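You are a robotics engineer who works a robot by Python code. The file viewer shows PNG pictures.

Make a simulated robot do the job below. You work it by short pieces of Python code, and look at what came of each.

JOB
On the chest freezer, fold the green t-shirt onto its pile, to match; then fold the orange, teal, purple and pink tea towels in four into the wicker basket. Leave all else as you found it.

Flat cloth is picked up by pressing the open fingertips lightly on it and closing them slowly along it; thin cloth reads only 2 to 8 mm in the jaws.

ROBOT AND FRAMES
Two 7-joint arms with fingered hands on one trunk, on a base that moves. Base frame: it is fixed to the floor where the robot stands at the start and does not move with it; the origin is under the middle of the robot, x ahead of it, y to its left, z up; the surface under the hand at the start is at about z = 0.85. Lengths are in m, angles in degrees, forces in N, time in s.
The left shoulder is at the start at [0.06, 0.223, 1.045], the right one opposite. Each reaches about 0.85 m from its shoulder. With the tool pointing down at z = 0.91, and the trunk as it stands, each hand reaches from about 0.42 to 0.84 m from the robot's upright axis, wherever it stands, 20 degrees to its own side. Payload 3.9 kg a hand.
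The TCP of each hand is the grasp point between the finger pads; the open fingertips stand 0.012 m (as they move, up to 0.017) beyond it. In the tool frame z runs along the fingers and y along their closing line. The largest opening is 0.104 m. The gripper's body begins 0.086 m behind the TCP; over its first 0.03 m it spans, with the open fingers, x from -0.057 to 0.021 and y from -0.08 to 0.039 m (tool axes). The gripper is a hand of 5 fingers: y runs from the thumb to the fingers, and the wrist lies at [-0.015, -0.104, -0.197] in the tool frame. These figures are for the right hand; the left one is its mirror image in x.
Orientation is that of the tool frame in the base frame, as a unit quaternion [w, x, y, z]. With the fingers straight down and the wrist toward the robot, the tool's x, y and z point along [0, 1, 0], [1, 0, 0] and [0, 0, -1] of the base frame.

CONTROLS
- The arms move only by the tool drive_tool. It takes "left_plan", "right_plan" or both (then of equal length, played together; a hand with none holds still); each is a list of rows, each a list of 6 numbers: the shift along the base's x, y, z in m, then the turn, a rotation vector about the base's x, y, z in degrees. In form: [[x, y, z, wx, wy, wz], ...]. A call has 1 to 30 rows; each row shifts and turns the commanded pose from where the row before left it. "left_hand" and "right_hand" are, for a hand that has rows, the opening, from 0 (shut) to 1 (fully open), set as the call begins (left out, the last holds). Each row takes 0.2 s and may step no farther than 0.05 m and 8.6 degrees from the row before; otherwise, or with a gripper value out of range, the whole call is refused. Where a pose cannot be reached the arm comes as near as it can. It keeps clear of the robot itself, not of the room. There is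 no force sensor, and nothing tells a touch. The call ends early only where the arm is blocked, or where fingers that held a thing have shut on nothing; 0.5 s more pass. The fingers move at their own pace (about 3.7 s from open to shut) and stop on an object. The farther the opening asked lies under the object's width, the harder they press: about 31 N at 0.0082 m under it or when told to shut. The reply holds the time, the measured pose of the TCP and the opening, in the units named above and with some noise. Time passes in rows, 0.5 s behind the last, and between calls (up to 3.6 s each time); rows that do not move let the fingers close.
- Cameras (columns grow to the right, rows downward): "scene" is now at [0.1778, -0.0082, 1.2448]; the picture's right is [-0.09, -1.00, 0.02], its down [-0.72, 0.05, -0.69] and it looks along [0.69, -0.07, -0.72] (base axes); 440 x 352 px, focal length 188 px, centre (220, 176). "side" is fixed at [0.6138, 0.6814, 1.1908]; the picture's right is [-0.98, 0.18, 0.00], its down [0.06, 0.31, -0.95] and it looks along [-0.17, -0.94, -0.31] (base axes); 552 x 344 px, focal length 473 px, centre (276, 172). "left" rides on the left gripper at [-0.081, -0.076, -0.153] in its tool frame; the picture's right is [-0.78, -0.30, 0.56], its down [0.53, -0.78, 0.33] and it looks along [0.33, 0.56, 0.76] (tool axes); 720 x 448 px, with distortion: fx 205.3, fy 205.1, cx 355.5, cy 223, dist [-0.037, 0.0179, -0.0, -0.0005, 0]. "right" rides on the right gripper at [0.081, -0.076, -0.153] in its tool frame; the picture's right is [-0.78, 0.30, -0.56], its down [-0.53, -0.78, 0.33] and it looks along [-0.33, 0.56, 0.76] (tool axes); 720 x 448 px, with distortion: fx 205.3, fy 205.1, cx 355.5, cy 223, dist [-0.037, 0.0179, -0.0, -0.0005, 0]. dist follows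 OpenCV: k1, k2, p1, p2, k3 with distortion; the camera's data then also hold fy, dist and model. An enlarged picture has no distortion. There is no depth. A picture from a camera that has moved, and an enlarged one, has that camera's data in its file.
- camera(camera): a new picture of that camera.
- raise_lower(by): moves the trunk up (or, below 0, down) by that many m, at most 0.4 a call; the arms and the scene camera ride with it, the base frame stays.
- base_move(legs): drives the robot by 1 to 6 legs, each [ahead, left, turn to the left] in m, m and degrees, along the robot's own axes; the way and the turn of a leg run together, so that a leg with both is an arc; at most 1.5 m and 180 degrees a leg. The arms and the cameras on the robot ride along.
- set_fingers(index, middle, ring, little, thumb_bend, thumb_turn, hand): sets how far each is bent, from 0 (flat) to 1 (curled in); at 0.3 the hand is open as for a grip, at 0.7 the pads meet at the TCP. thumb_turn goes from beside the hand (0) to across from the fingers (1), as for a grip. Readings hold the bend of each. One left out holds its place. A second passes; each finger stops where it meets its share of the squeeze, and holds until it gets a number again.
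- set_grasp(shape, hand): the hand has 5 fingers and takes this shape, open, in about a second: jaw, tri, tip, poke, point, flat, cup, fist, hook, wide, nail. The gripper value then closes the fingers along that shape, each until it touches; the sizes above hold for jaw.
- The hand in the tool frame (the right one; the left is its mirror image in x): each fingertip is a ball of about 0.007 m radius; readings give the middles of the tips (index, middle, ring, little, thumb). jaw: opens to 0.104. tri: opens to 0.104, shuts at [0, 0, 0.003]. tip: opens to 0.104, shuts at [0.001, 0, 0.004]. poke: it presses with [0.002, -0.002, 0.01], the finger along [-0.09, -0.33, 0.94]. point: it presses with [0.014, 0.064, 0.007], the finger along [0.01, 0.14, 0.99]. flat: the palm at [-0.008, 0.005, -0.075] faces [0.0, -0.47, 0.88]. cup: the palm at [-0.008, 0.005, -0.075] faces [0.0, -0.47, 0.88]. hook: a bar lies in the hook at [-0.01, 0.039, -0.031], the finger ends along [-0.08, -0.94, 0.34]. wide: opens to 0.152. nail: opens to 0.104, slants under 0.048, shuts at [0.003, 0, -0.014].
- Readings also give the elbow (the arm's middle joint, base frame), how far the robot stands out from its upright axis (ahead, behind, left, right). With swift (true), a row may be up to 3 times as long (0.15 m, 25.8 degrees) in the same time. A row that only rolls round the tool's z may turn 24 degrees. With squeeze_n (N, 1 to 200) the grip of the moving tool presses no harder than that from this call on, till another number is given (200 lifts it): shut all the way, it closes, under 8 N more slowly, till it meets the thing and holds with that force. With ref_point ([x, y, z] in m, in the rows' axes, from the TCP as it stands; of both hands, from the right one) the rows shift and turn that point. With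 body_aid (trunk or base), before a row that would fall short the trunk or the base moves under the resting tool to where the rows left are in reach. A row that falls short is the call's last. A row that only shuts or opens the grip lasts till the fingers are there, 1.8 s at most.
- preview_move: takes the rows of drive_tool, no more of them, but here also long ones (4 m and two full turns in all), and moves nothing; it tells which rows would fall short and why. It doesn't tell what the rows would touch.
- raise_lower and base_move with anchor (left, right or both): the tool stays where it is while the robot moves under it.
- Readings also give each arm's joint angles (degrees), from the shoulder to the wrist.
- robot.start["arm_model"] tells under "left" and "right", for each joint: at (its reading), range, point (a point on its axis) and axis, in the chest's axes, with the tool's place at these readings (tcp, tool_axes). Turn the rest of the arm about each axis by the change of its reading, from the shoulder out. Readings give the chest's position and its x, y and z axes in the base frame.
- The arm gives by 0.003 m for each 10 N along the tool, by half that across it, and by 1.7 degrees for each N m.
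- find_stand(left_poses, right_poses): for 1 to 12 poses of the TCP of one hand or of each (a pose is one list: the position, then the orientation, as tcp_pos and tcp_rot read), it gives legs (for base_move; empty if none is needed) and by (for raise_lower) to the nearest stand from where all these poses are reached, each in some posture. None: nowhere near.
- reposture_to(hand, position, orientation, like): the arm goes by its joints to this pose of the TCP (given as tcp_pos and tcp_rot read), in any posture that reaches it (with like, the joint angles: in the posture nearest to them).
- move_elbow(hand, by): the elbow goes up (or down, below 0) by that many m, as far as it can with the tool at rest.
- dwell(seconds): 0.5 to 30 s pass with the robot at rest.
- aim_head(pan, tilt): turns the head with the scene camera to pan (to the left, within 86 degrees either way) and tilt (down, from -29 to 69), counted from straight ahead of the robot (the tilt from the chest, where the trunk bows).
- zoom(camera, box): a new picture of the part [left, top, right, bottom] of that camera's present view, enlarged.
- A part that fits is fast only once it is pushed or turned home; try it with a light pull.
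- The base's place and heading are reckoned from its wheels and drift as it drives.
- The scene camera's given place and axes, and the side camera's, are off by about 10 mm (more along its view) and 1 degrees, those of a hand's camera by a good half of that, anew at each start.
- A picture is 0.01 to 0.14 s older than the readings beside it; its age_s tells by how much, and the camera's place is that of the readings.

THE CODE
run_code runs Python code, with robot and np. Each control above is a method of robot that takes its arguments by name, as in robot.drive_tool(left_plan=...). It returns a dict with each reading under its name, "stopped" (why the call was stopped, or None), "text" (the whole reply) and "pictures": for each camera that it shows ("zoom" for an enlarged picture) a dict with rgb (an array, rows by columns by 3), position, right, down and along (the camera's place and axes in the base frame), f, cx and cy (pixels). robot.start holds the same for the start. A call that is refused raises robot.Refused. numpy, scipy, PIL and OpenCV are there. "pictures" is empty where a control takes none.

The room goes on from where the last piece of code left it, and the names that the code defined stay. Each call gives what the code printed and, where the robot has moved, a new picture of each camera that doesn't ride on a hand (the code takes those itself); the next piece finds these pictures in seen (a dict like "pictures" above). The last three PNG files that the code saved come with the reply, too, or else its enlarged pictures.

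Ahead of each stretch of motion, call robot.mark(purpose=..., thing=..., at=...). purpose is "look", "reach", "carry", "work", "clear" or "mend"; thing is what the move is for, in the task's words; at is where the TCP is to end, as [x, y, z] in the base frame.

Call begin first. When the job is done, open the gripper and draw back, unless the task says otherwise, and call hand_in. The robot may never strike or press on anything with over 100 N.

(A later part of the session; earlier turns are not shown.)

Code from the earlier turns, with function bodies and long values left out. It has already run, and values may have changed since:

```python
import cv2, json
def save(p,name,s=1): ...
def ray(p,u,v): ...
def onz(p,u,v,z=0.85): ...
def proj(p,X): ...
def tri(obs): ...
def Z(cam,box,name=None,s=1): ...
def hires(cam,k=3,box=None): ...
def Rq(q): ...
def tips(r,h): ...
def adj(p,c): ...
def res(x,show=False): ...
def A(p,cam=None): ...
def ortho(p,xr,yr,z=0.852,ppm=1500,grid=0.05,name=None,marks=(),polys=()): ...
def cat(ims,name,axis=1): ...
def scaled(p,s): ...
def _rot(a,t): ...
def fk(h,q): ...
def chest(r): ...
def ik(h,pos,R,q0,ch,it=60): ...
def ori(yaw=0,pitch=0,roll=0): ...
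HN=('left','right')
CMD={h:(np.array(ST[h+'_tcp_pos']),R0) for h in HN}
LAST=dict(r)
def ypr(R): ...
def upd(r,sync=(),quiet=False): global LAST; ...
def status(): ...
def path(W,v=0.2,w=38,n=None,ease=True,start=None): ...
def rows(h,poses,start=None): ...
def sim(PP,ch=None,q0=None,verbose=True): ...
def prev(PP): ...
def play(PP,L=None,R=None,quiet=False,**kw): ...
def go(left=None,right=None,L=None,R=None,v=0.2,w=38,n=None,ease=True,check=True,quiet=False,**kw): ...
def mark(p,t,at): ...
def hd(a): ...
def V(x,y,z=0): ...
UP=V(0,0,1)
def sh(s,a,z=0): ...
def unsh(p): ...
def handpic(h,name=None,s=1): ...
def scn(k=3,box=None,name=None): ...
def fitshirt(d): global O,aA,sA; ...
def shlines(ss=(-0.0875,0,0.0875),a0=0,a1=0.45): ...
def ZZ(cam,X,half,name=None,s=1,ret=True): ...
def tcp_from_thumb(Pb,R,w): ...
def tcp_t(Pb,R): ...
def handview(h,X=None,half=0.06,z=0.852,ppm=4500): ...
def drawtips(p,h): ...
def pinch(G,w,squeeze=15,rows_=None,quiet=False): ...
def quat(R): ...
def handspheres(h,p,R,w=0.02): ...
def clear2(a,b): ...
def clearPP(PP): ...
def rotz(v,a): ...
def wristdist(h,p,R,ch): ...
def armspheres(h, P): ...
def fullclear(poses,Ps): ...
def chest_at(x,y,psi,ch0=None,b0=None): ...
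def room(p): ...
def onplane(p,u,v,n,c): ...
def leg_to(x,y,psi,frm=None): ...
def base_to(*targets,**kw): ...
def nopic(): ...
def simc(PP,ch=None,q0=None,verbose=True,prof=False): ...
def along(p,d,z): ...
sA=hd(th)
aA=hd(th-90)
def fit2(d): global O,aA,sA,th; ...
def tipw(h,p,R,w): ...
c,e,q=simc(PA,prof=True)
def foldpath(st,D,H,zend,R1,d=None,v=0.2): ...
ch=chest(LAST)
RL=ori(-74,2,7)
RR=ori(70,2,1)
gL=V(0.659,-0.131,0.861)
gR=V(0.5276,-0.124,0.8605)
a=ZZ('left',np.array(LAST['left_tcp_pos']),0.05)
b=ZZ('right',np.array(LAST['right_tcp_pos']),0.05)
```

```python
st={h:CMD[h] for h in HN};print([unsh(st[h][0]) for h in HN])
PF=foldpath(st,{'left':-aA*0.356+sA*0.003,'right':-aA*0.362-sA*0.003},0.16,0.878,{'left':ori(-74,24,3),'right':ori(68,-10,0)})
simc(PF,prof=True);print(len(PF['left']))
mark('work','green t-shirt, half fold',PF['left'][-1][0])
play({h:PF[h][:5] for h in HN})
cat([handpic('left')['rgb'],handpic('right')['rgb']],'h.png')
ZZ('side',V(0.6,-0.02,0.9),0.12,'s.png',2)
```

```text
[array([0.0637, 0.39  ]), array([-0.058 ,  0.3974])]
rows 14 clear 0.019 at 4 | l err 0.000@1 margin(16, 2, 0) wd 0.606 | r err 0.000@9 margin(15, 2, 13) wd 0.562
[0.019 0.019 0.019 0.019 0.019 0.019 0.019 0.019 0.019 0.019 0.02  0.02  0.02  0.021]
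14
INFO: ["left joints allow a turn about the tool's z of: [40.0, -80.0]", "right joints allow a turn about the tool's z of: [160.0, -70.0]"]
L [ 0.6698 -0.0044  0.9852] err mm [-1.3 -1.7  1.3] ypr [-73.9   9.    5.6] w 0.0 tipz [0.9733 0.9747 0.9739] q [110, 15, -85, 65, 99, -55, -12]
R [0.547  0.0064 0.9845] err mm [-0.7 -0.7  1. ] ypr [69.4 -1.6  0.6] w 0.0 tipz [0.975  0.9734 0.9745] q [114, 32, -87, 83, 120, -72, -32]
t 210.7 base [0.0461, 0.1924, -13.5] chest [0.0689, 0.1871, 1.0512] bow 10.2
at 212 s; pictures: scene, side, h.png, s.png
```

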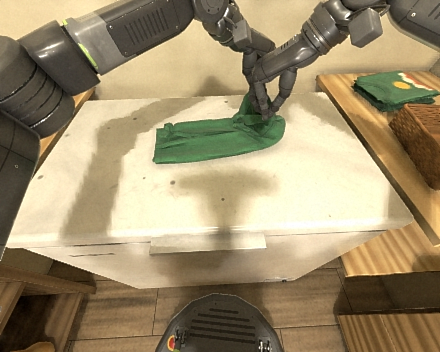

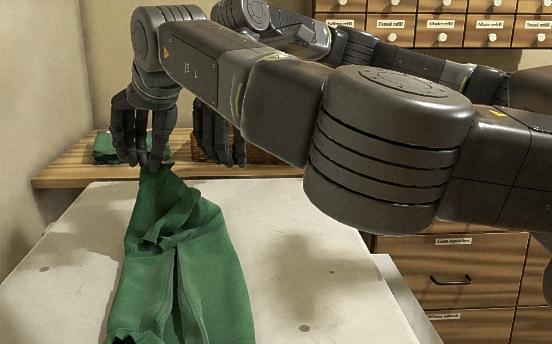

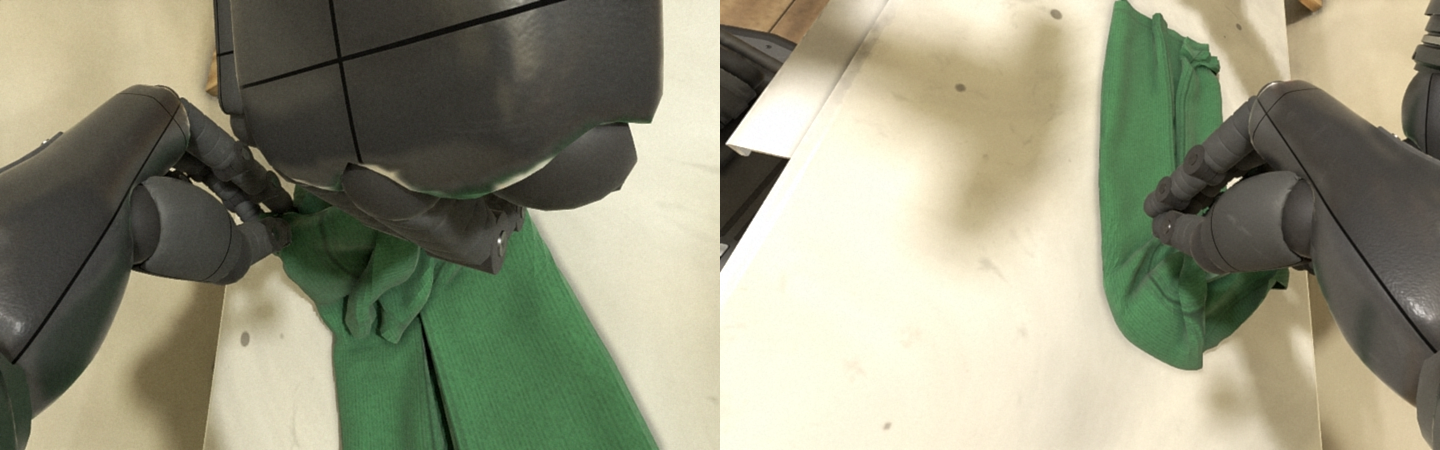

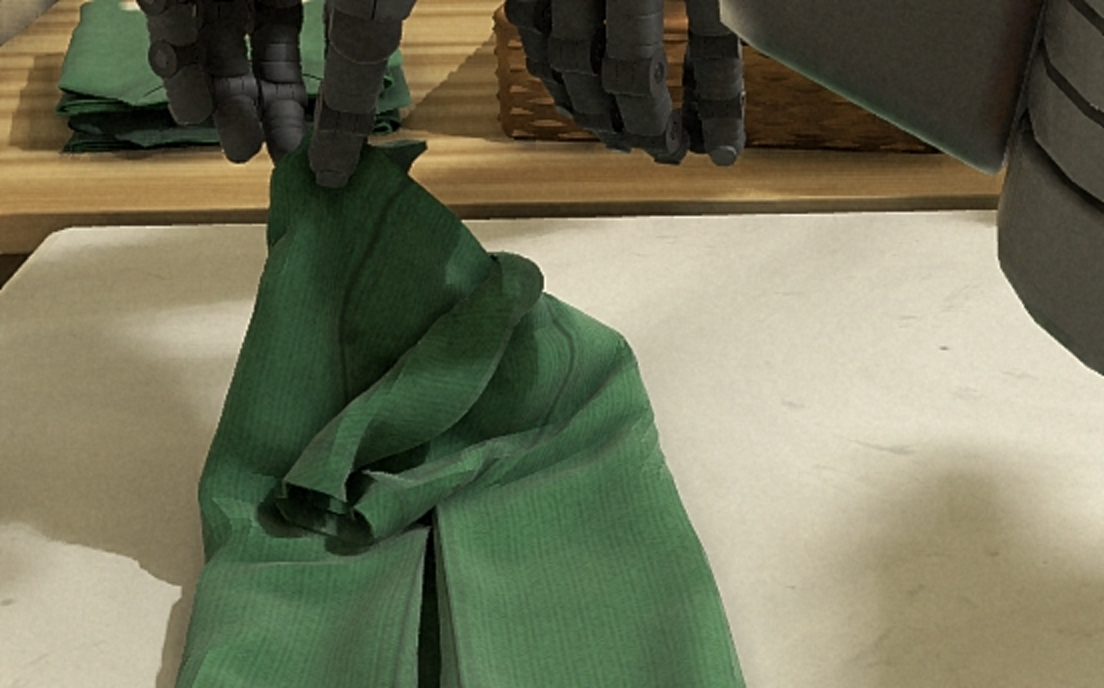

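```python
mark('mend','green t-shirt near shoulder',gR)
back={h:[PF[h][i] for i in (3,2,1,0)] for h in HN}
WL=[(p+V(0,-0.004*i,0),R) for i,(p,R) in enumerate(back['left'])]+[(st['left'][0]+V(0.001,-0.008,0.008),st['left'][1])]
WR=[(p+V(-0.002*i,-0.004*i,max(0,0.915-p[2])),R) for i,(p,R) in enumerate(back['right'])]+[(V(0.527,-0.12,0.905),RR)]
go(left=WL,right=WR,R=0.38,v=0.15)
cat([handview('right',half=0.09,z=0.858,ppm=3600),ZZ('right',V(0.55,-0.1,0.86),0.09)['rgb']],'h.png')
ZZ('side',V(0.6,-0.08,0.87),0.09,'s.png',2)
ZZ('scene',V(0.6,-0.05,0.86),0.14,'c.png',2)
```

```text
INFO: ["left joints allow a turn about the tool's z of: [0.0, -50.0]", "right joints allow a turn about the tool's z of: [170.0, -110.0]"]
L [ 0.6562 -0.126   0.8699] err mm [-0.9 -2.5  0.9] ypr [-73.9   2.2   7. ] w 0.0 tipz [0.8571 0.8591 0.8596] q [102, -13, -88, 32, 95, -53, -19]
R [ 0.5267 -0.1215  0.9053] err mm [-0.3 -1.5  0.3] ypr [69.9  2.   1.2] w 0.0403 tipz [0.8946 0.8961 0.8946] q [104, 49, -86, 84, 122, -72, -51]
t 214.4 base [0.0461, 0.1924, -13.5] chest [0.0684, 0.1858, 1.0508] bow 10.2
Traceback (most recent call last):
  File "code93", line 6, in <module>
    cat([handview('right',half=0.09,z=0.858,ppm=3600),ZZ('right',V(0.55,-0.1,0.86),0.09)['rgb']],'h.png')
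    ~~~^^^^^^^^^^^^^^^^^^^^^^^^^^^^^^^^^^^^^^^^^^^^^^^^^^^^^^^^^^^^^^^^^^^^^^^^^^^^^^^^^^^^^^^^^^^^^^^^^^
  File "code10", line 24, in cat
    Image.fromarray(np.concatenate(ims,axis)).save(name)
                    ~~~~~~~~~~~~~~^^^^^^^^^^
ValueError: all the input array dimensions except for the concatenation axis must match exactly, but along dimension 0, the array at index 0 has size 646 and the array at index 1 has size 450
at 214 s; pictures: scene, side, 978_zoom.png, 980_zoom.png
```

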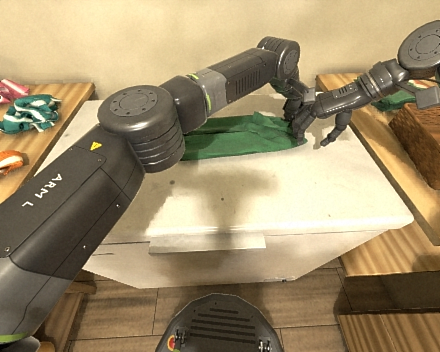

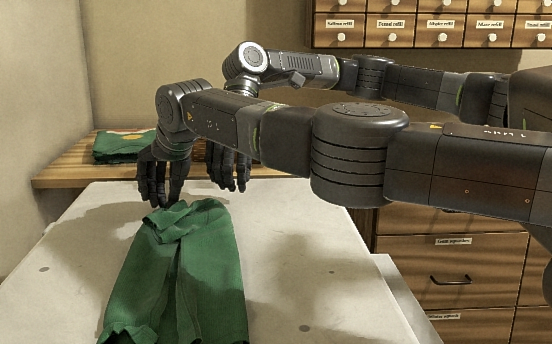

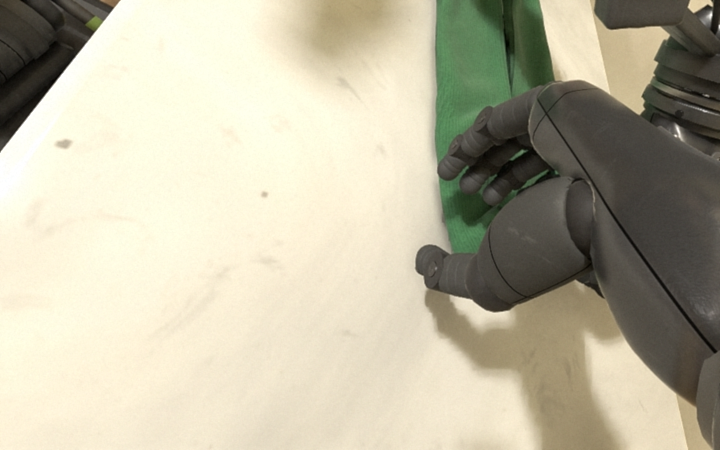

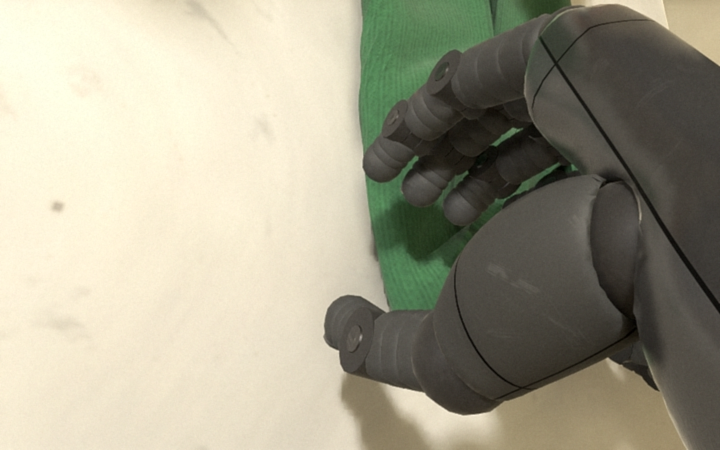

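```python
def cat2(ims,name,H=None):
    ims=[i['rgb'] if isinstance(i,dict) else i for i in ims];H=H or max(i.shape[0] for i in ims)
    cat([cv2.resize(np.ascontiguousarray(i,np.uint8),(int(i.shape[1]*H/i.shape[0]),H),interpolation=cv2.INTER_CUBIC) for i in ims],name)
s1=ZZ('side',V(0.6,-0.08,0.87),0.07,'s.png',2)
c1=ZZ('scene',V(0.6,-0.08,0.86),0.11,'c.png',2)
l1=ZZ('left',V(0.6,-0.1,0.86),0.1)
cat2([ortho(c1,(0.48,0.72),(-0.2,0.04),0.858,2500,0.02),ortho(l1,(0.48,0.72),(-0.2,0.04),0.858,2500,0.02)],'o.png')
```

```text
at 214 s; pictures: s.png, c.png, o.png
```

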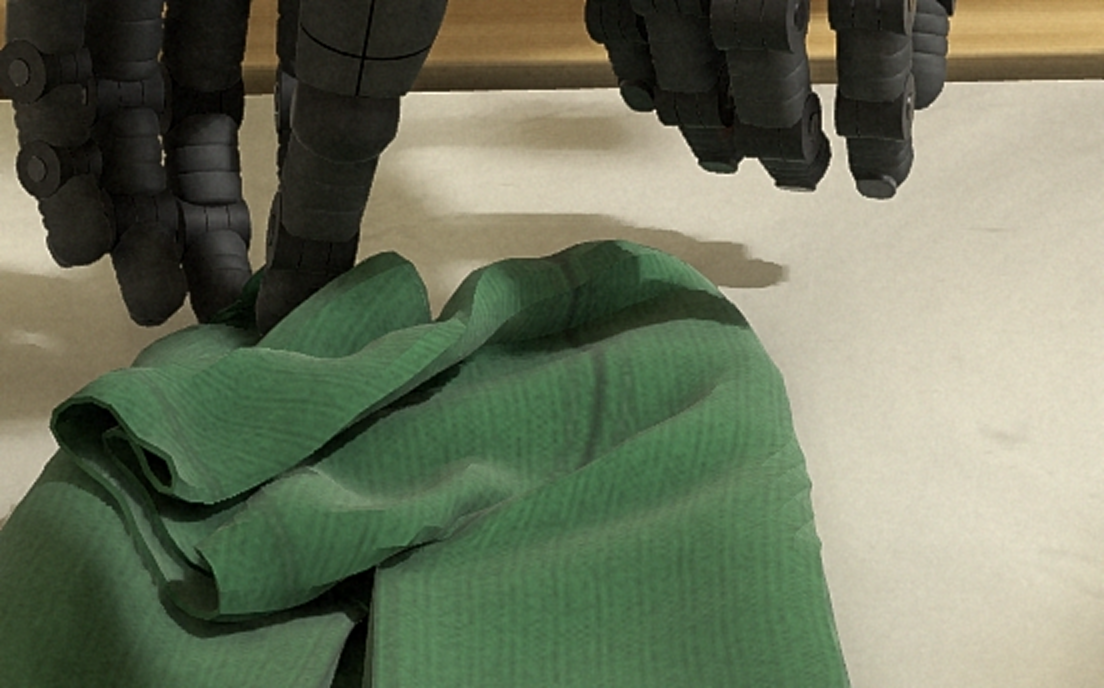

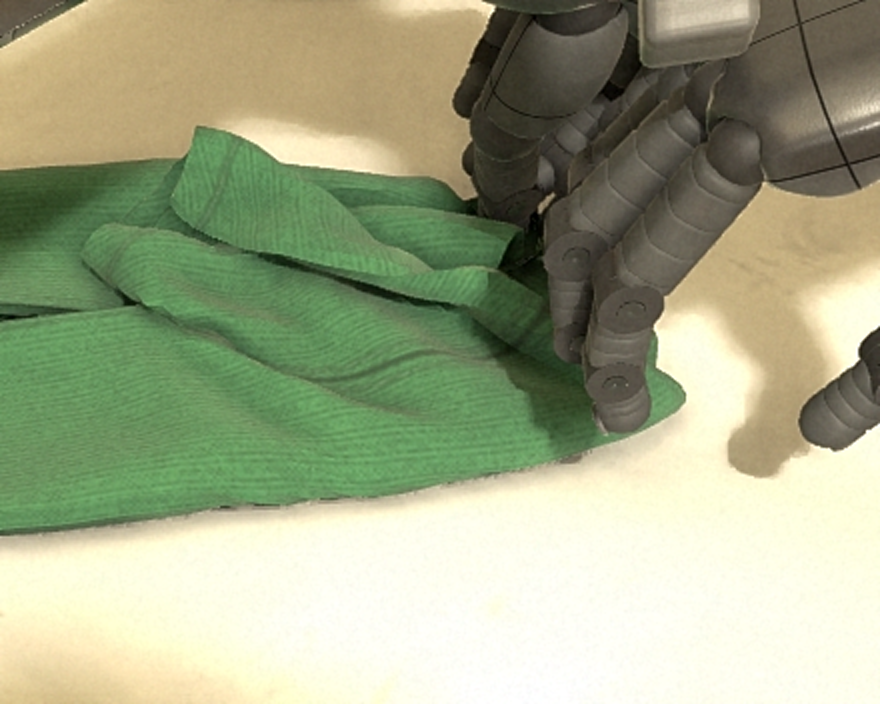

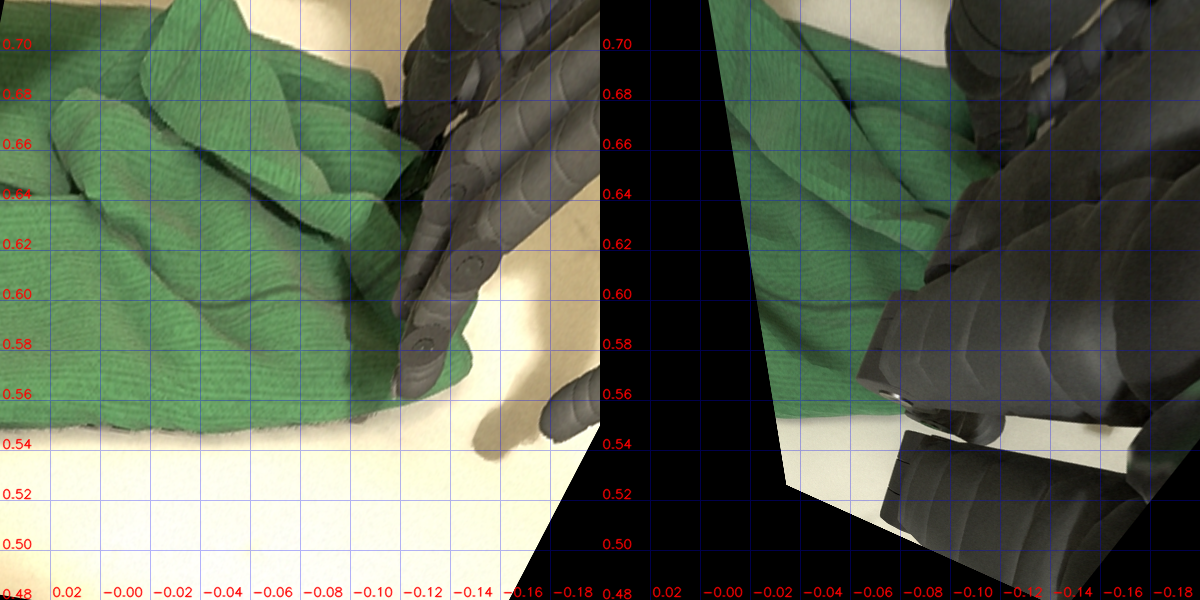

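```python
q={h:LAST[h+'_joint angles'] for h in HN}
pl_,Rl_=CMD['left']
for dl,Rl in [(V(0,0,0),Rl_),(V(0.015,0.005,0.0),ori(-80,12,0)),(V(0.02,0.005,0.01),ori(-90,22,0))]:
  print('left',dl,ypr(Rl).round(),round(wristdist('left',pl_+dl,Rl,chest(LAST)),3))
  for yr in (10,30,50,70,90):
    out=[]
    for rr_ in (-10,0,8):
        c,e,_=simc({'left':[(pl_+dl,Rl)]*2,'right':[(V(0.572,-0.12,0.86),ori(yr,2,rr_))]*2},q0=q,verbose=False)
        out.append((rr_,round(c,3),round(e,3)))
    print('  ',yr,out)
nopic()
```

```text
left [0. 0. 0.] [-74.   2.   7.] 0.618
   10 [(-10, np.float64(-0.007), np.float64(0.0)), (0, np.float64(0.015), np.float64(0.0)), (8, np.float64(0.014), np.float64(0.0))]
   30 [(-10, np.float64(0.01), np.float64(0.0)), (0, np.float64(0.009), np.float64(0.0)), (8, np.float64(0.006), np.float64(0.0))]
   50 [(-10, np.float64(0.009), np.float64(0.0)), (0, np.float64(0.003), np.float64(0.0)), (8, np.float64(-0.004), np.float64(0.0))]
   70 [(-10, np.float64(0.004), np.float64(0.0)), (0, np.float64(-0.003), np.float64(0.0)), (8, np.float64(-0.006), np.float64(0.0))]
   90 [(-10, np.float64(0.006), np.float64(0.0)), (0, np.float64(-0.008), np.float64(0.0)), (8, np.float64(-0.014), np.float64(0.0))]
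left [0.015 0.005 0.   ] [-80.  12.   0.] 0.624
   10 [(-10, np.float64(0.036), np.float64(0.0)), (0, np.float64(0.036), np.float64(0.0)), (8, np.float64(0.035), np.float64(0.0))]
   30 [(-10, np.float64(0.031), np.float64(0.0)), (0, np.float64(0.024), np.float64(0.0)), (8, np.float64(0.021), np.float64(0.0))]
   50 [(-10, np.float64(0.033), np.float64(0.0)), (0, np.float64(0.023), np.float64(0.0)), (8, np.float64(0.015), np.float64(0.0))]
   70 [(-10, np.float64(0.028), np.float64(0.0)), (0, np.float64(0.022), np.float64(0.0)), (8, np.float64(0.013), np.float64(0.0))]
   90 [(-10, np.float64(0.033), np.float64(0.0)), (0, np.float64(0.025), np.float64(0.0)), (8, np.float64(0.012), np.float64(0.0))]
left [0.02  0.005 0.01 ] [-90.  22.  -0.] 0.634
   10 [(-10, np.float64(0.037), np.float64(0.03)), (0, np.float64(0.037), np.float64(0.03)), (8, np.float64(0.038), np.float64(0.03))]
   30 [(-10, np.float64(0.028), np.float64(0.03)), (0, np.float64(0.024), np.float64(0.03)), (8, np.float64(0.024), np.float64(0.03))]
   50 [(-10, np.float64(0.032), np.float64(0.03)), (0, np.float64(0.025), np.float64(0.03)), (8, np.float64(0.02), np.float64(0.03))]
   70 [(-10, np.float64(0.039), np.float64(0.03)), (0, np.float64(0.026), np.float64(0.03)), (8, np.float64(0.015), np.float64(0.03))]
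   90 [(-10, np.float64(0.043), np.float64(0.03)), (0, np.float64(0.033), np.float64(0.03)), (8, np.float64(0.019), np.float64(0.03))]
at 214 s; pictures: z.png
```

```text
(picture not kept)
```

```python
RR=ori(55,2,0);gR=V(0.573,-0.131,0.8598)+hd(55)*0.026
print(gR,tipw('right',gR,RR,0.038))
W={'left':[(pl_+V(0.008,0.003,0.004),ori(-78,8,3)),(pl_+V(0.016,0.006,0.006),ori(-81,14,0))],'right':[(V(0.555,-0.116,0.9),ori(62,2)),(gR+UP*0.03,RR)]}
simc(path(W),prof=True)
simc({'left':[W['left'][-1]]*2,'right':[(gR,RR)]*2})
go(**W,R=0.36,v=0.12)
cat2([handview('right',half=0.07,z=0.86),ZZ('right',gR,0.07)],'h.png')
ZZ('scene',V(0.6,-0.1,0.86),0.08,'c.png',2)
```

```text
[ 0.5879 -0.1097  0.8598] [[ 0.598  -0.0849  0.8497]
 [ 0.6119 -0.0946  0.8497]
 [ 0.6263 -0.1037  0.8537]
 [ 0.5731 -0.1309  0.8489]]
rows 4 clear 0.004 at 3 | l err 0.000@2 margin(11, 2, 0) wd 0.622 | r err 0.000@2 margin(42, 6, 0) wd 0.515
[0.005 0.02  0.012 0.004]
rows 2 clear 0.01 at 0 | l err 0.000@1 margin(14, 2, 0) wd 0.622 | r err 0.000@0 margin(52, 5, 0) wd 0.514
INFO: ["left joints allow a turn about the tool's z of: [0.0, -90.0]", "right joints allow a turn about the tool's z of: [180.0, -70.0]"]
L [ 0.6734 -0.1205  0.876 ] err mm [ 0.3 -3.   1. ] ypr [-80.7  14.3   0.2] w 0.0 tipz [0.8653 0.8649 0.864 ] q [96, -9, -75, 28, 105, -51, -41]
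R [ 0.5874 -0.1114  0.8902] err mm [-0.5 -1.7  0.4] ypr [54.8  2.2  0.2] w 0.0357 tipz [0.8804 0.8801 0.8784] q [104, 43, -89, 78, 115, -62, -38]
t 215.9 base [0.0461, 0.1924, -13.5] chest [0.0686, 0.1859, 1.0513] bow 10.2
at 216 s; pictures: scene, side, h.png, c.png
```

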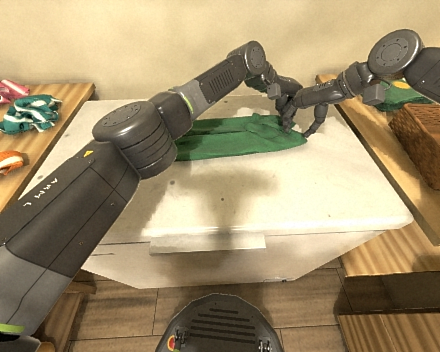

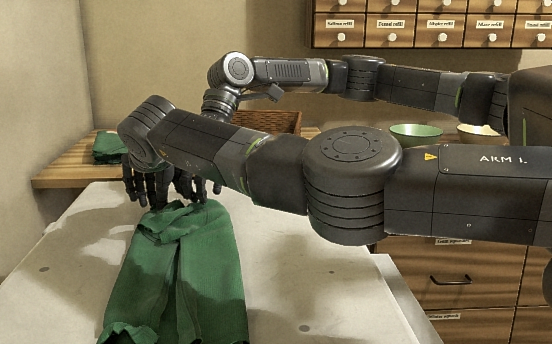

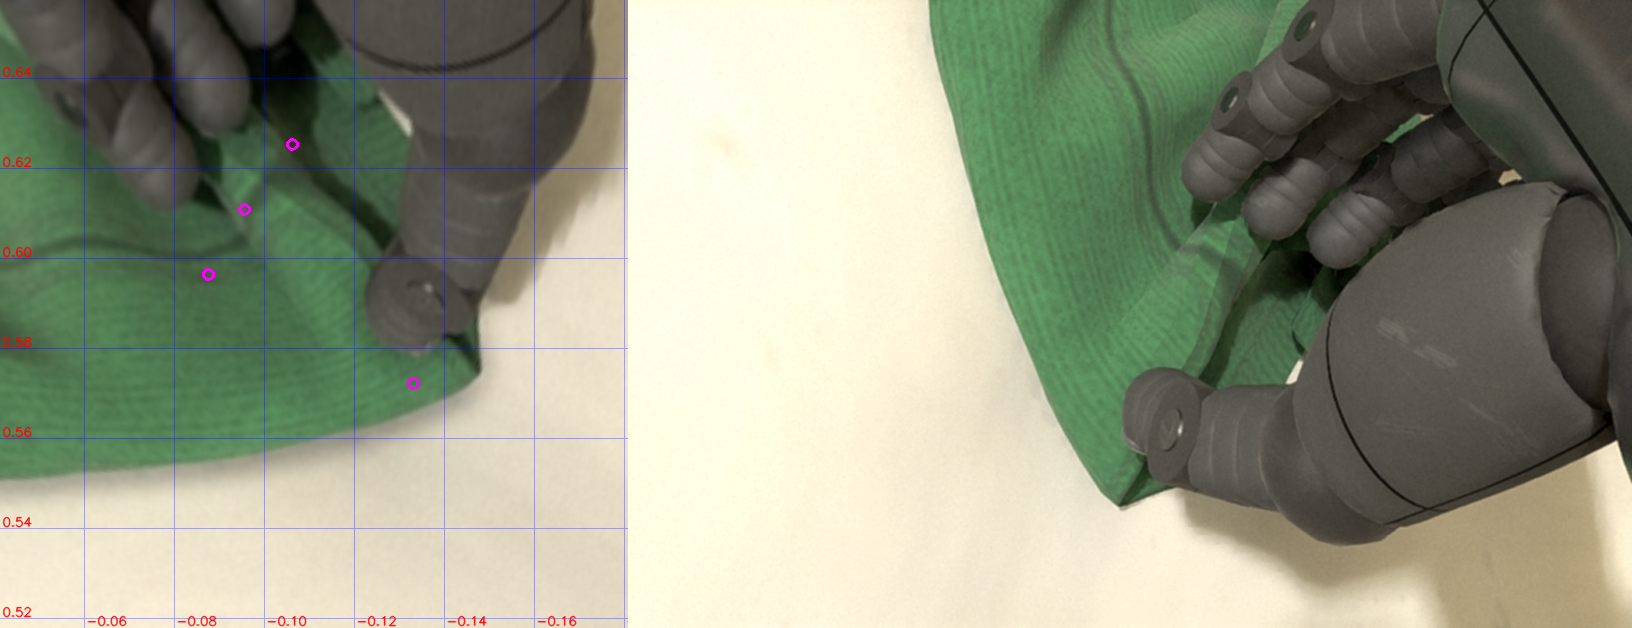

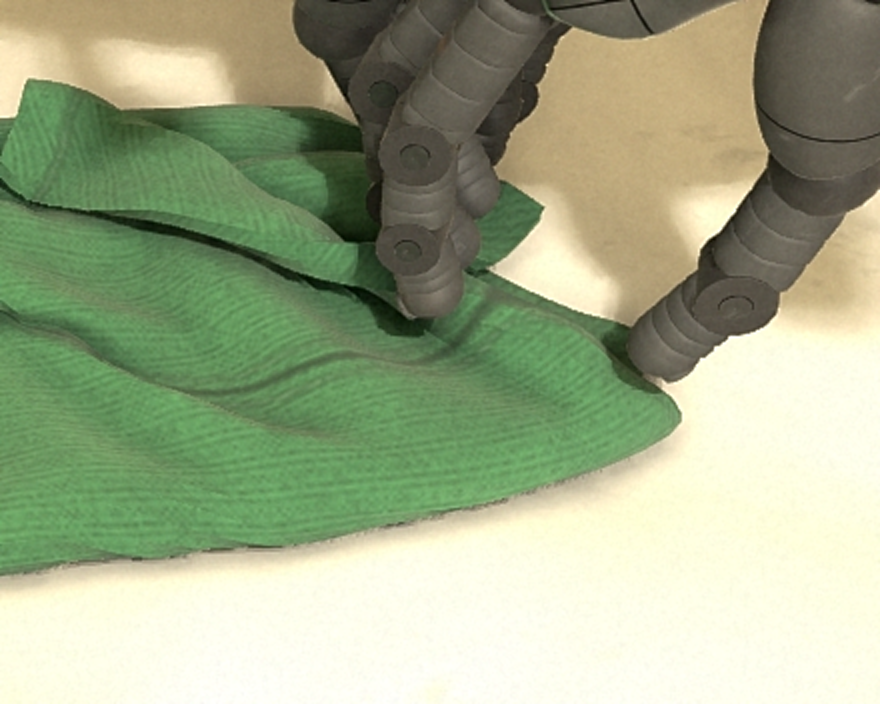

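```python
RR=ori(62,2,0);gR=V(0.575,-0.136,0.8595)+hd(62)*0.025
go(right=[(gR,RR)],v=0.08,quiet=True)
pinch({'right':-hd(62)*0.007},0.036,squeeze=24)
cat2([ZZ('right',np.array(LAST['right_tcp_pos']),0.05),ZZ('scene',V(0.585,-0.11,0.865),0.05)],'h.png',600)
```

```text
INFO: ["right joints allow a turn about the tool's z of: [170.0, -60.0]"]
INFO: ["right joints allow a turn about the tool's z of: [170.0, -70.0]"]
L [ 0.6725 -0.1203  0.8756] err mm [-0.6 -2.8  0.6] ypr [-80.7  14.3   0.2] w 0.0 tipz [0.8649 0.8645 0.8636] q [96, -9, -75, 28, 105, -51, -41]
R [ 0.5836 -0.1207  0.8652] err mm [ 0.1 -0.6  5.7] ypr [62.2  2.4  0.1] w 0.0 tipz [0.8537 0.8543 0.8533] q [101, 43, -88, 74, 119, -65, -50]
t 219.5 base [0.0461, 0.1924, -13.5] chest [0.0679, 0.1865, 1.0511] bow 10.2
at 220 s; pictures: scene, side, h.png
```

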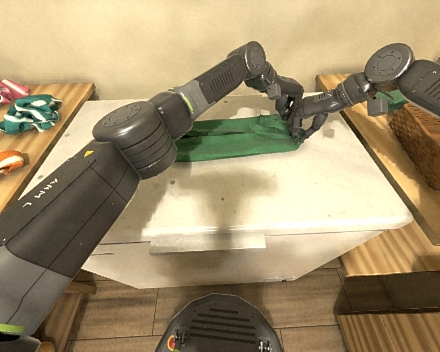

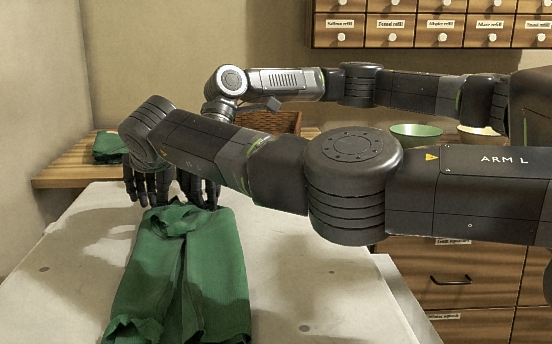

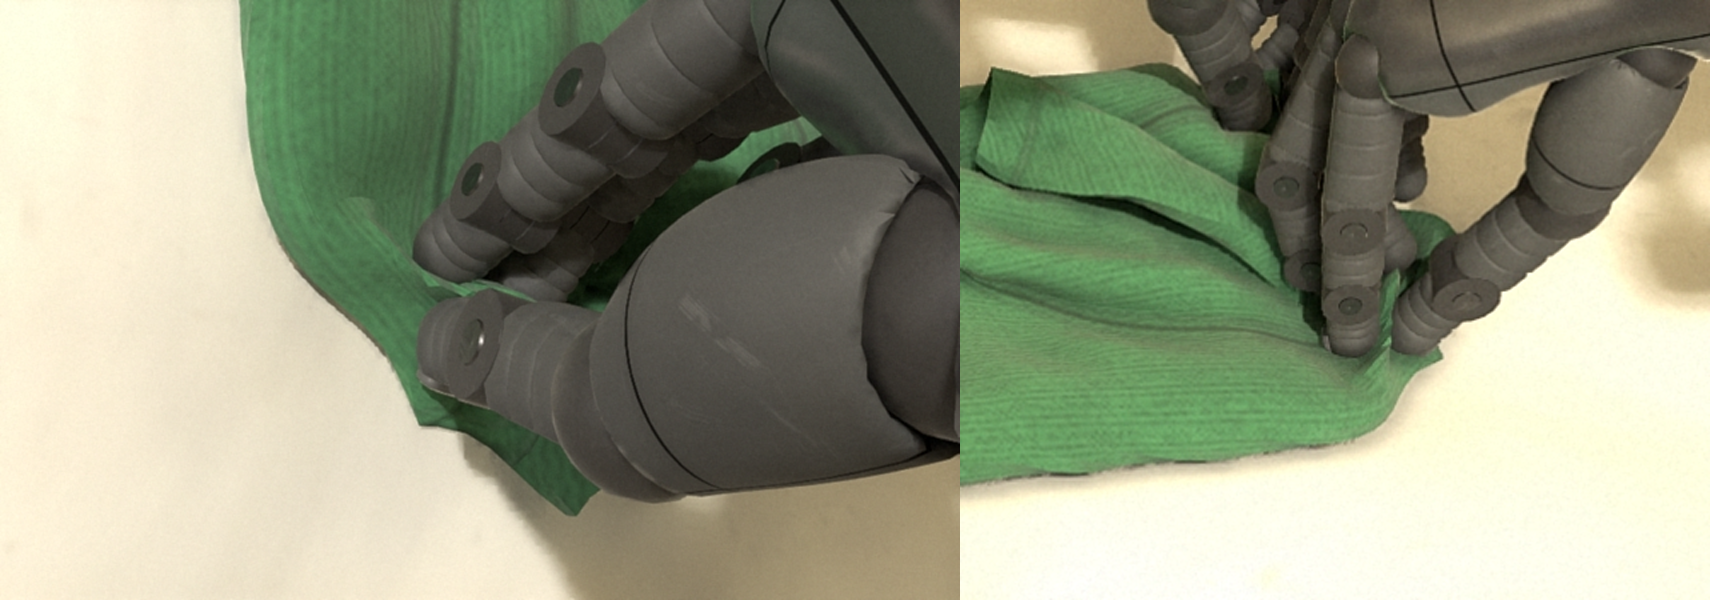

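```python
mark('work','green t-shirt, half fold',(0.70,0.235,0.88))
W={'left':[(V(0.672,-0.112,0.895),ori(-78,12,1)),(V(0.677,-0.06,0.945),ori(-76,12,2))],'right':[(V(0.572,-0.112,0.89),ori(65,0)),(V(0.558,-0.05,0.945),ori(68,-2))]}
simc(path(W,v=0.14),prof=True)
go(**W,v=0.14)
ZZ('side',V(0.61,-0.0,0.9),0.11,'s.png',2)
c1=scn(2,None);r1=handpic('right')
cat2([ortho(c1,(0.45,0.8),(-0.2,0.35),0.855,1500,0.05),ortho(r1,(0.45,0.8),(-0.2,0.35),0.855,1500,0.05)],'o.png')
cat2([ZZ('scene',V(0.6,-0.05,0.9),0.1),handpic('left')],'c.png',600)
```

```text
rows 6 clear 0.014 at 0 | l err 0.000@3 margin(14, 2, 0) wd 0.620 | r err 0.000@3 margin(36, 6, 5) wd 0.525
[0.014 0.018 0.021 0.024 0.027 0.028]
INFO: ["left joints allow a turn about the tool's z of: [20.0, -90.0]", "right joints allow a turn about the tool's z of: [170.0, -70.0]"]
L [ 0.6766 -0.0623  0.9459] err mm [-0.4 -2.3  0.9] ypr [-76.   12.2   2.2] w 0.0 tipz [0.9347 0.935  0.9342] q [104, 5, -81, 51, 101, -52, -21]
R [ 0.5573 -0.0516  0.9457] err mm [-0.7 -1.6  0.7] ypr [67.7 -2.   0.5] w 0.0 tipz [0.9338 0.9343 0.936 ] q [111, 38, -88, 81, 119, -72, -39]
t 221.6 base [0.0461, 0.1924, -13.5] chest [0.0691, 0.1865, 1.0506] bow 10.3
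at 222 s; pictures: scene, side, s.png, o.png, c.png
```

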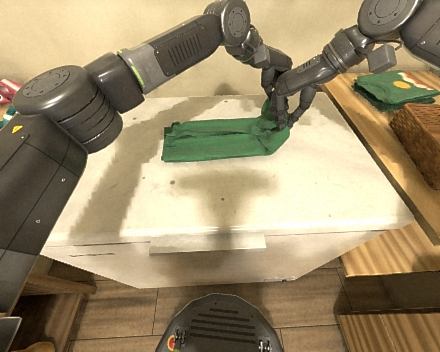

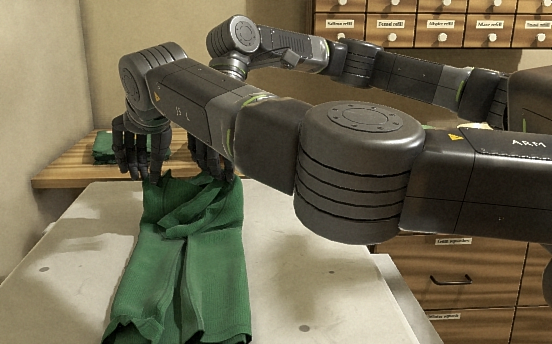

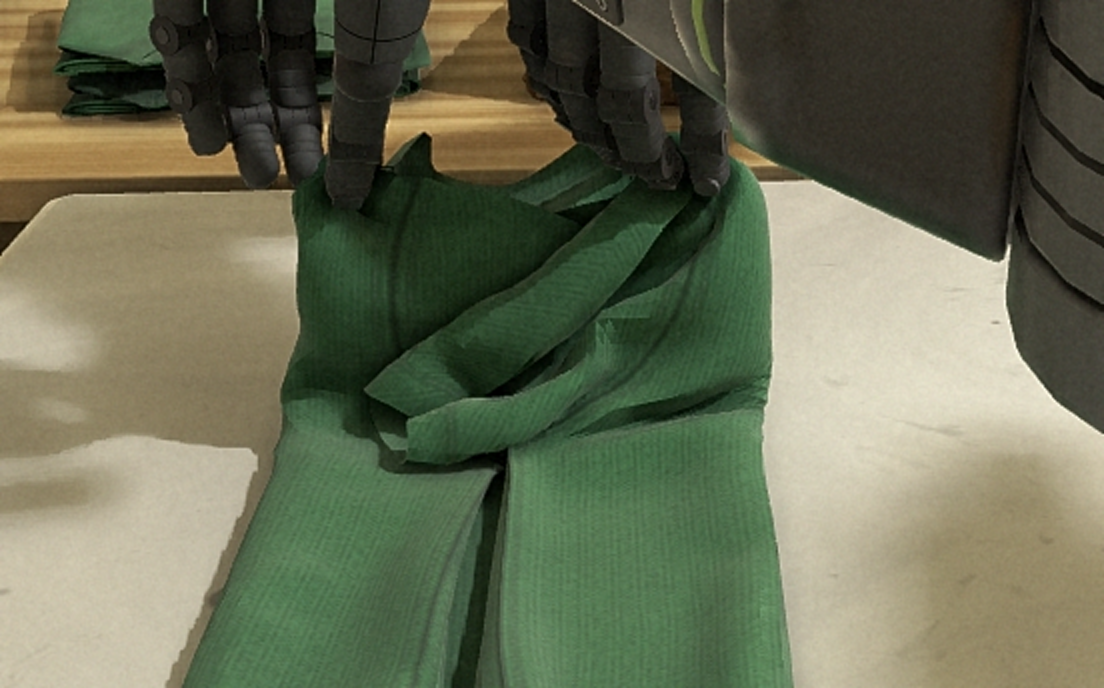

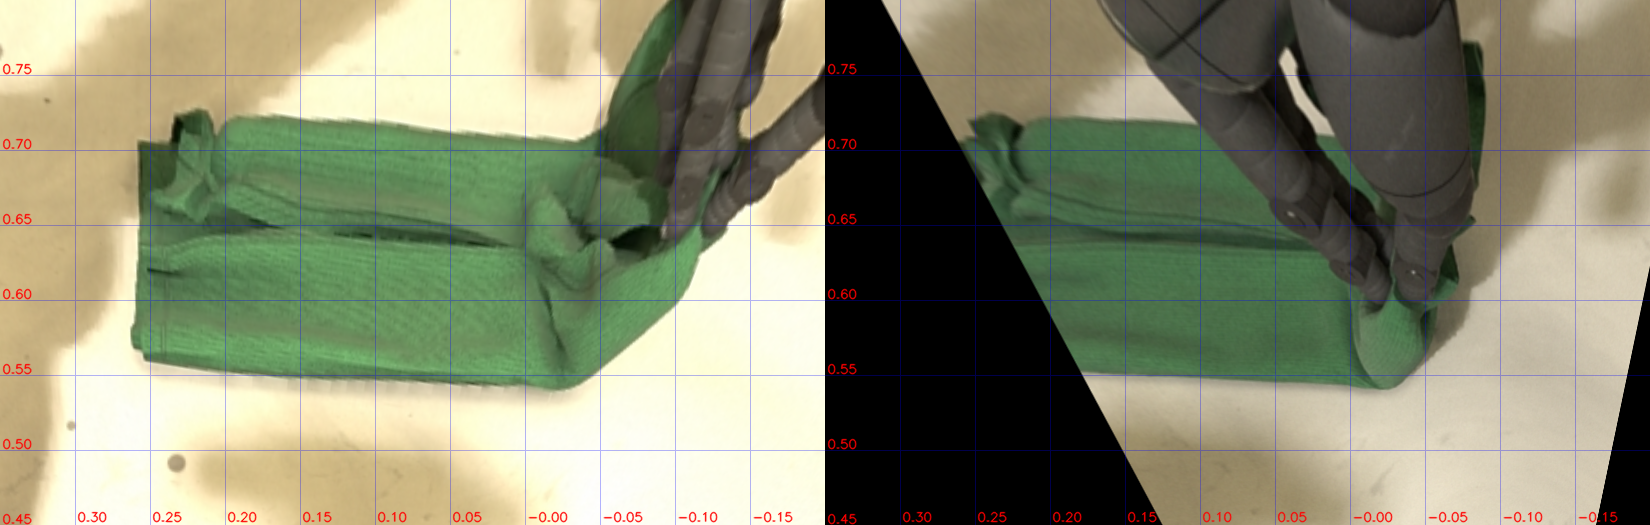

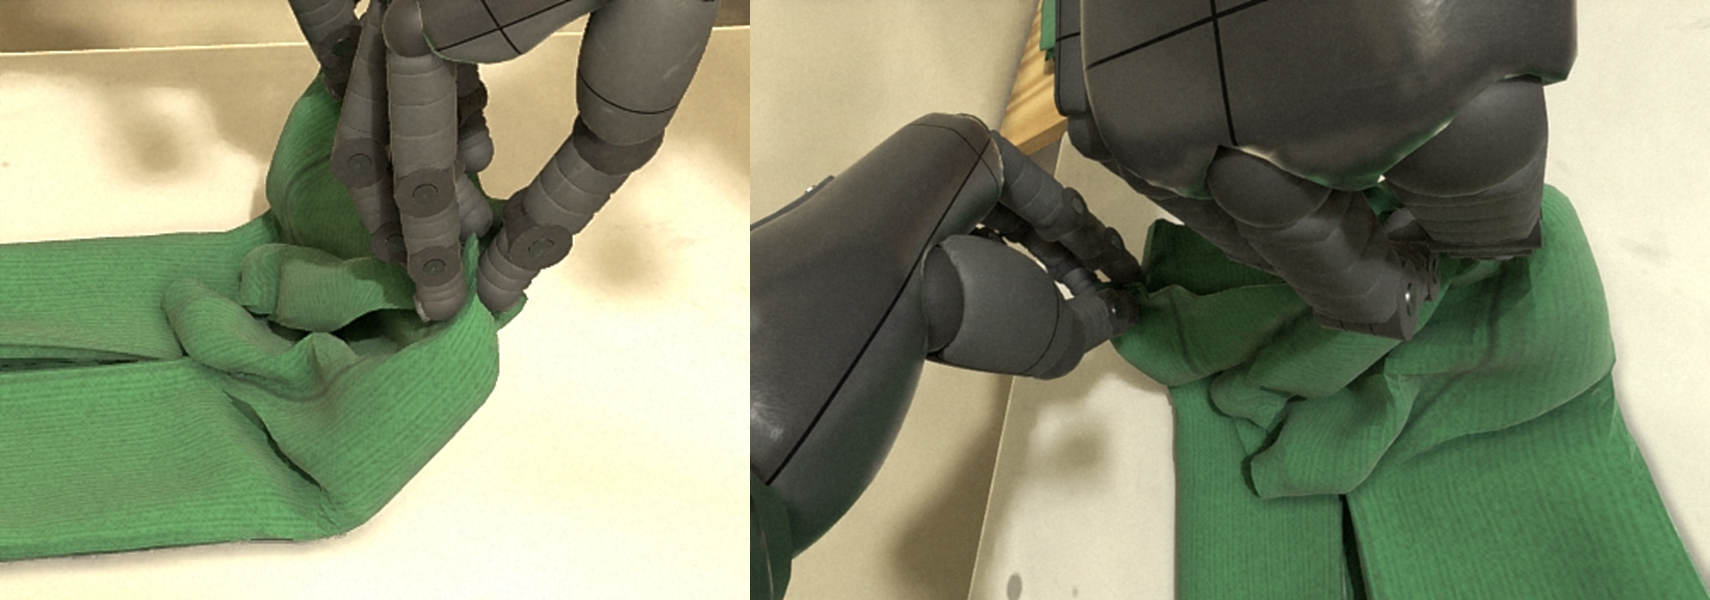

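```python
W={'left':[(V(0.683,0.01,1.005),ori(-76,14,2)),(V(0.686,0.045,1.02),ori(-76,16,2)),(V(0.689,0.085,1.005),ori(-76,18,2)),(V(0.695,0.165,0.94),ori(-76,22,2)),(V(0.70,0.218,0.888),ori(-76,26,2))],
   'right':[(V(0.561,0.02,1.0),ori(69,-4)),(V(0.563,0.053,1.013),ori(70,-6)),(V(0.566,0.092,0.998),ori(70,-8)),(V(0.572,0.17,0.935),ori(70,-12)),(V(0.577,0.222,0.888),ori(70,-15))]}
simc(path(W,v=0.18),prof=True)
go(**W,v=0.18)
c1=scn(3,[100,60,300,220],'c.png');r1=handpic('right');l1=handpic('left')
cat2([ortho(c1,(0.5,0.78),(0,0.32),0.865,2200,0.02),ortho(r1,(0.5,0.78),(0,0.32),0.865,2200,0.02)],'o.png')
cat2([ZZ('side',V(0.64,0.22,0.87),0.08),l1],'s.png',600)
```

```text
rows 11 clear 0.023 at 10 | l err 0.000@6 margin(30, 2, 0) wd 0.583 | r err 0.000@4 margin(16, 2, 10) wd 0.566
[0.028 0.029 0.03  0.031 0.03  0.029 0.029 0.028 0.026 0.024 0.023]
INFO: ["left joints allow a turn about the tool's z of: [120.0, -20.0]", "right joints allow a turn about the tool's z of: [70.0, -30.0]"]
L [0.6995 0.2151 0.889 ] err mm [-0.5 -2.9  1. ] ypr [-75.7  26.1   2.1] w 0.0 tipz [0.8794 0.8812 0.8756] q [83, 50, -68, 82, 118, -46, -49]
R [0.5765 0.2207 0.8885] err mm [-0.5 -1.3  0.5] ypr [ 70.1 -14.8   0.2] w 0.0 tipz [0.8755 0.876  0.8809] q [110, -6, -94, 62, 108, -69, -18]
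t 225.4 base [0.0461, 0.1924, -13.5] chest [0.0687, 0.1899, 1.0521] bow 10.1
at 227 s; pictures: scene, side, c.png, o.png, s.png
```

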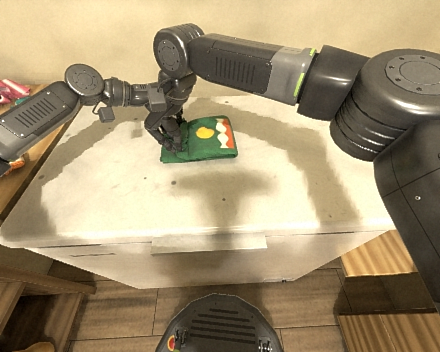

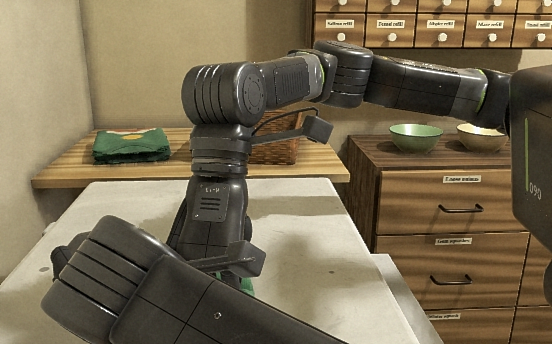

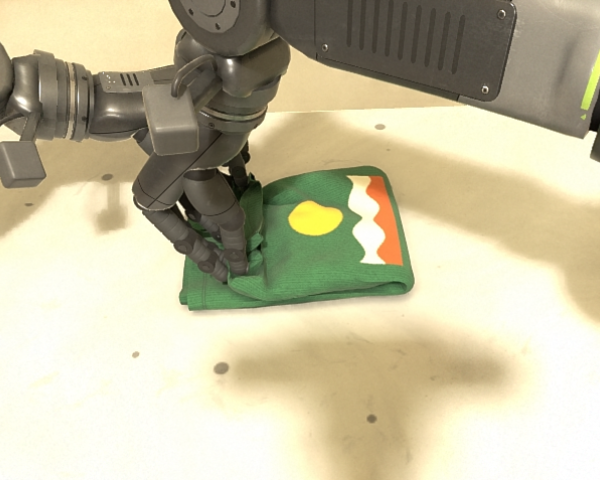

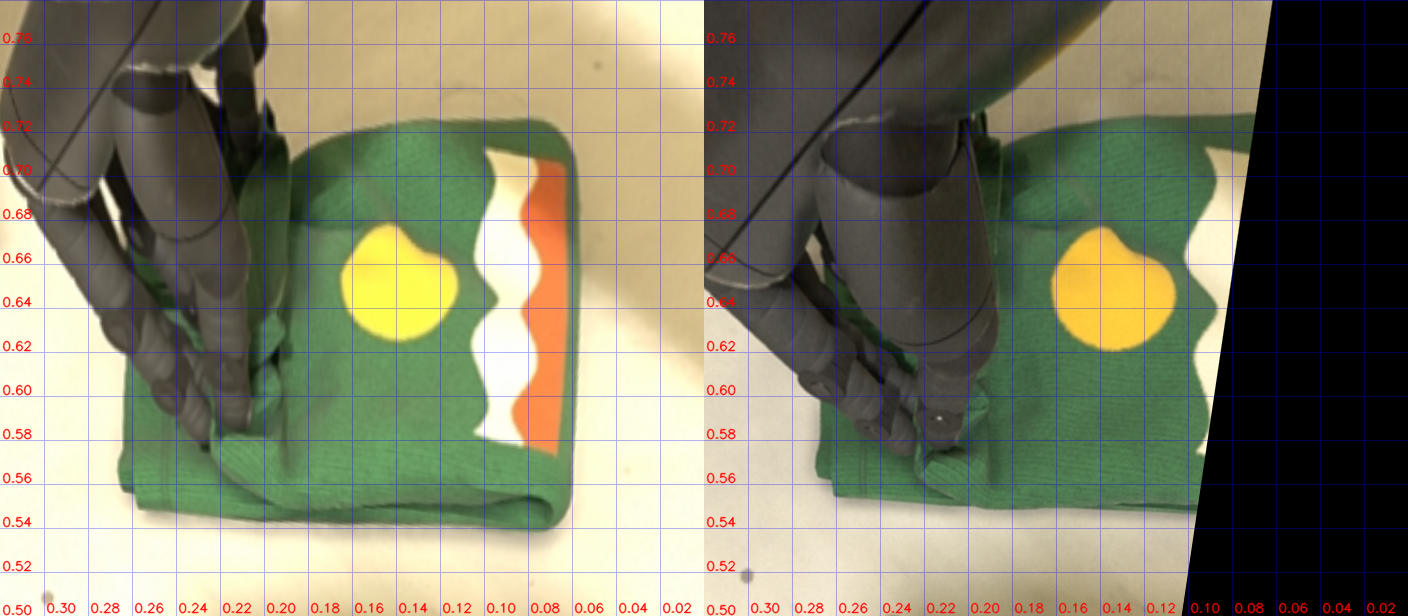

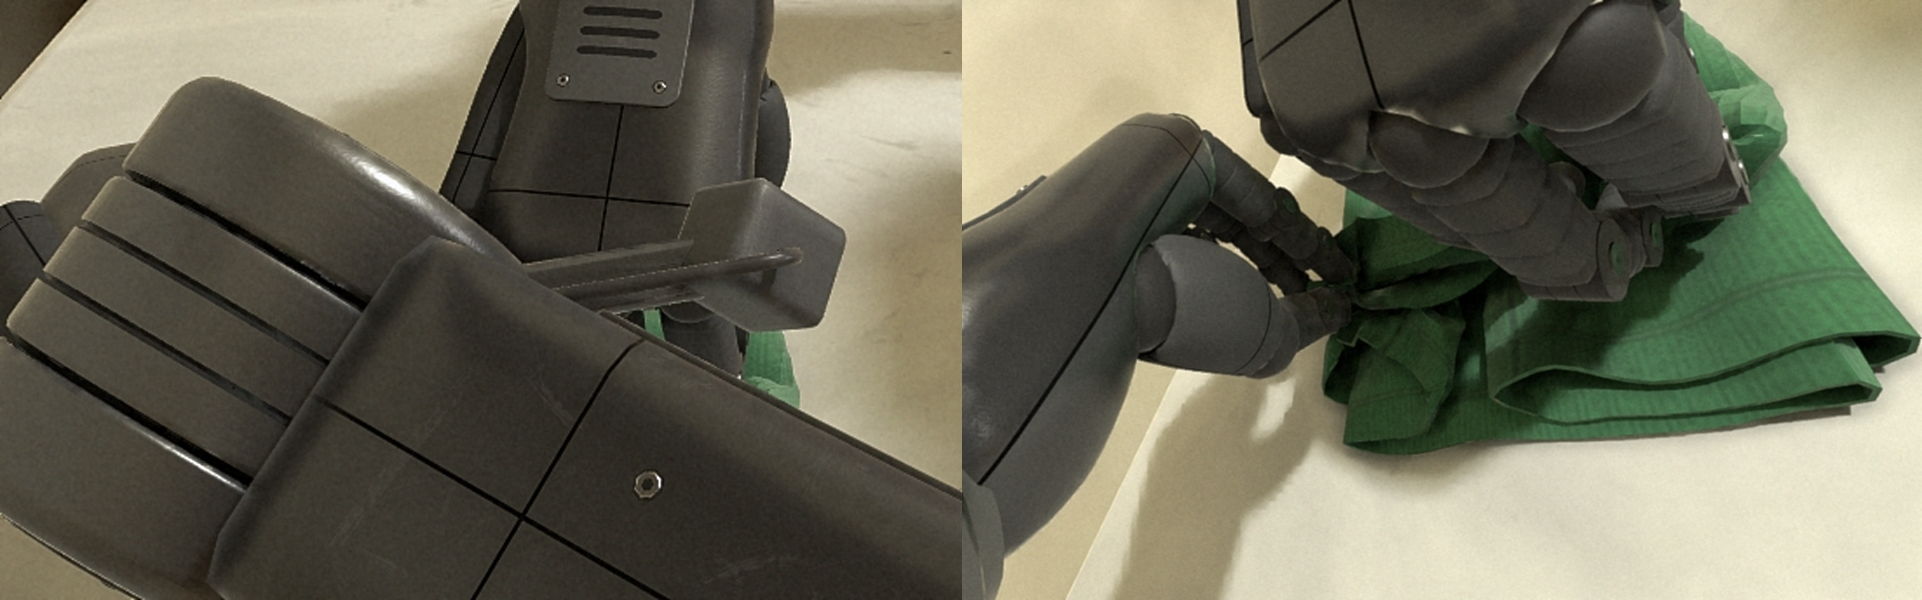

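```python
def at_tip(h,X,R,w,digit):
    """TCP so that the digit's ball bottom is at X"""
    s=1 if h=='right' else -1
    t={'f':np.array([-0.002*s,w/2+.007,.004]),'t':np.array([0,-w/2-.007,.003])}[digit]
    return np.array(X)+UP*0.007-R.apply(t)
w=0.026
Lr=[ori(-78,14,1),ori(-80,2,0),ori(-80,-4,0),ori(-80,-4,0),ori(-80,-2,0)]
Rr=[ori(72,-4),ori(76,6),ori(78,10),ori(78,10),ori(76,8)]
Lx=[(0.704,0.206,0.881),(0.705,0.205,0.875),(0.706,0.222,0.8685),(0.708,0.258,0.868),(0.709,0.275,0.90)]
Rx=[(0.573,0.212,0.879),(0.572,0.209,0.872),(0.572,0.225,0.8665),(0.573,0.262,0.865),(0.573,0.279,0.90)]
W={'left':[(at_tip('left',x,R,w,'f'),R) for x,R in zip(Lx,Lr)],'right':[(at_tip('right',x,R,w,'t'),R) for x,R in zip(Rx,Rr)]}
PP=path(W,v=0.07,w=34);simc(PP,prof=True);print(prev(PP))
for h in W: print([np.round(p,3).tolist() for p,_ in W[h]])
nopic()
```

```text
rows 12 clear 0.024 at 0 | l err 0.000@4 margin(35, 6, 11) wd 0.547 | r err 0.000@4 margin(18, 2, 0) wd 0.560
[0.024 0.027 0.034 0.041 0.046 0.048 0.048 0.048 0.048 0.048 0.047 0.047]
PREVIEW every row is in reach
True
[[0.698, 0.225, 0.887], [0.7, 0.224, 0.885], [0.701, 0.241, 0.881], [0.703, 0.277, 0.88], [0.704, 0.294, 0.912]]
[[0.579, 0.231, 0.888], [0.577, 0.228, 0.884], [0.576, 0.244, 0.88], [0.577, 0.281, 0.878], [0.578, 0.298, 0.913]]
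at 230 s; pictures: scene, side, z.png
```

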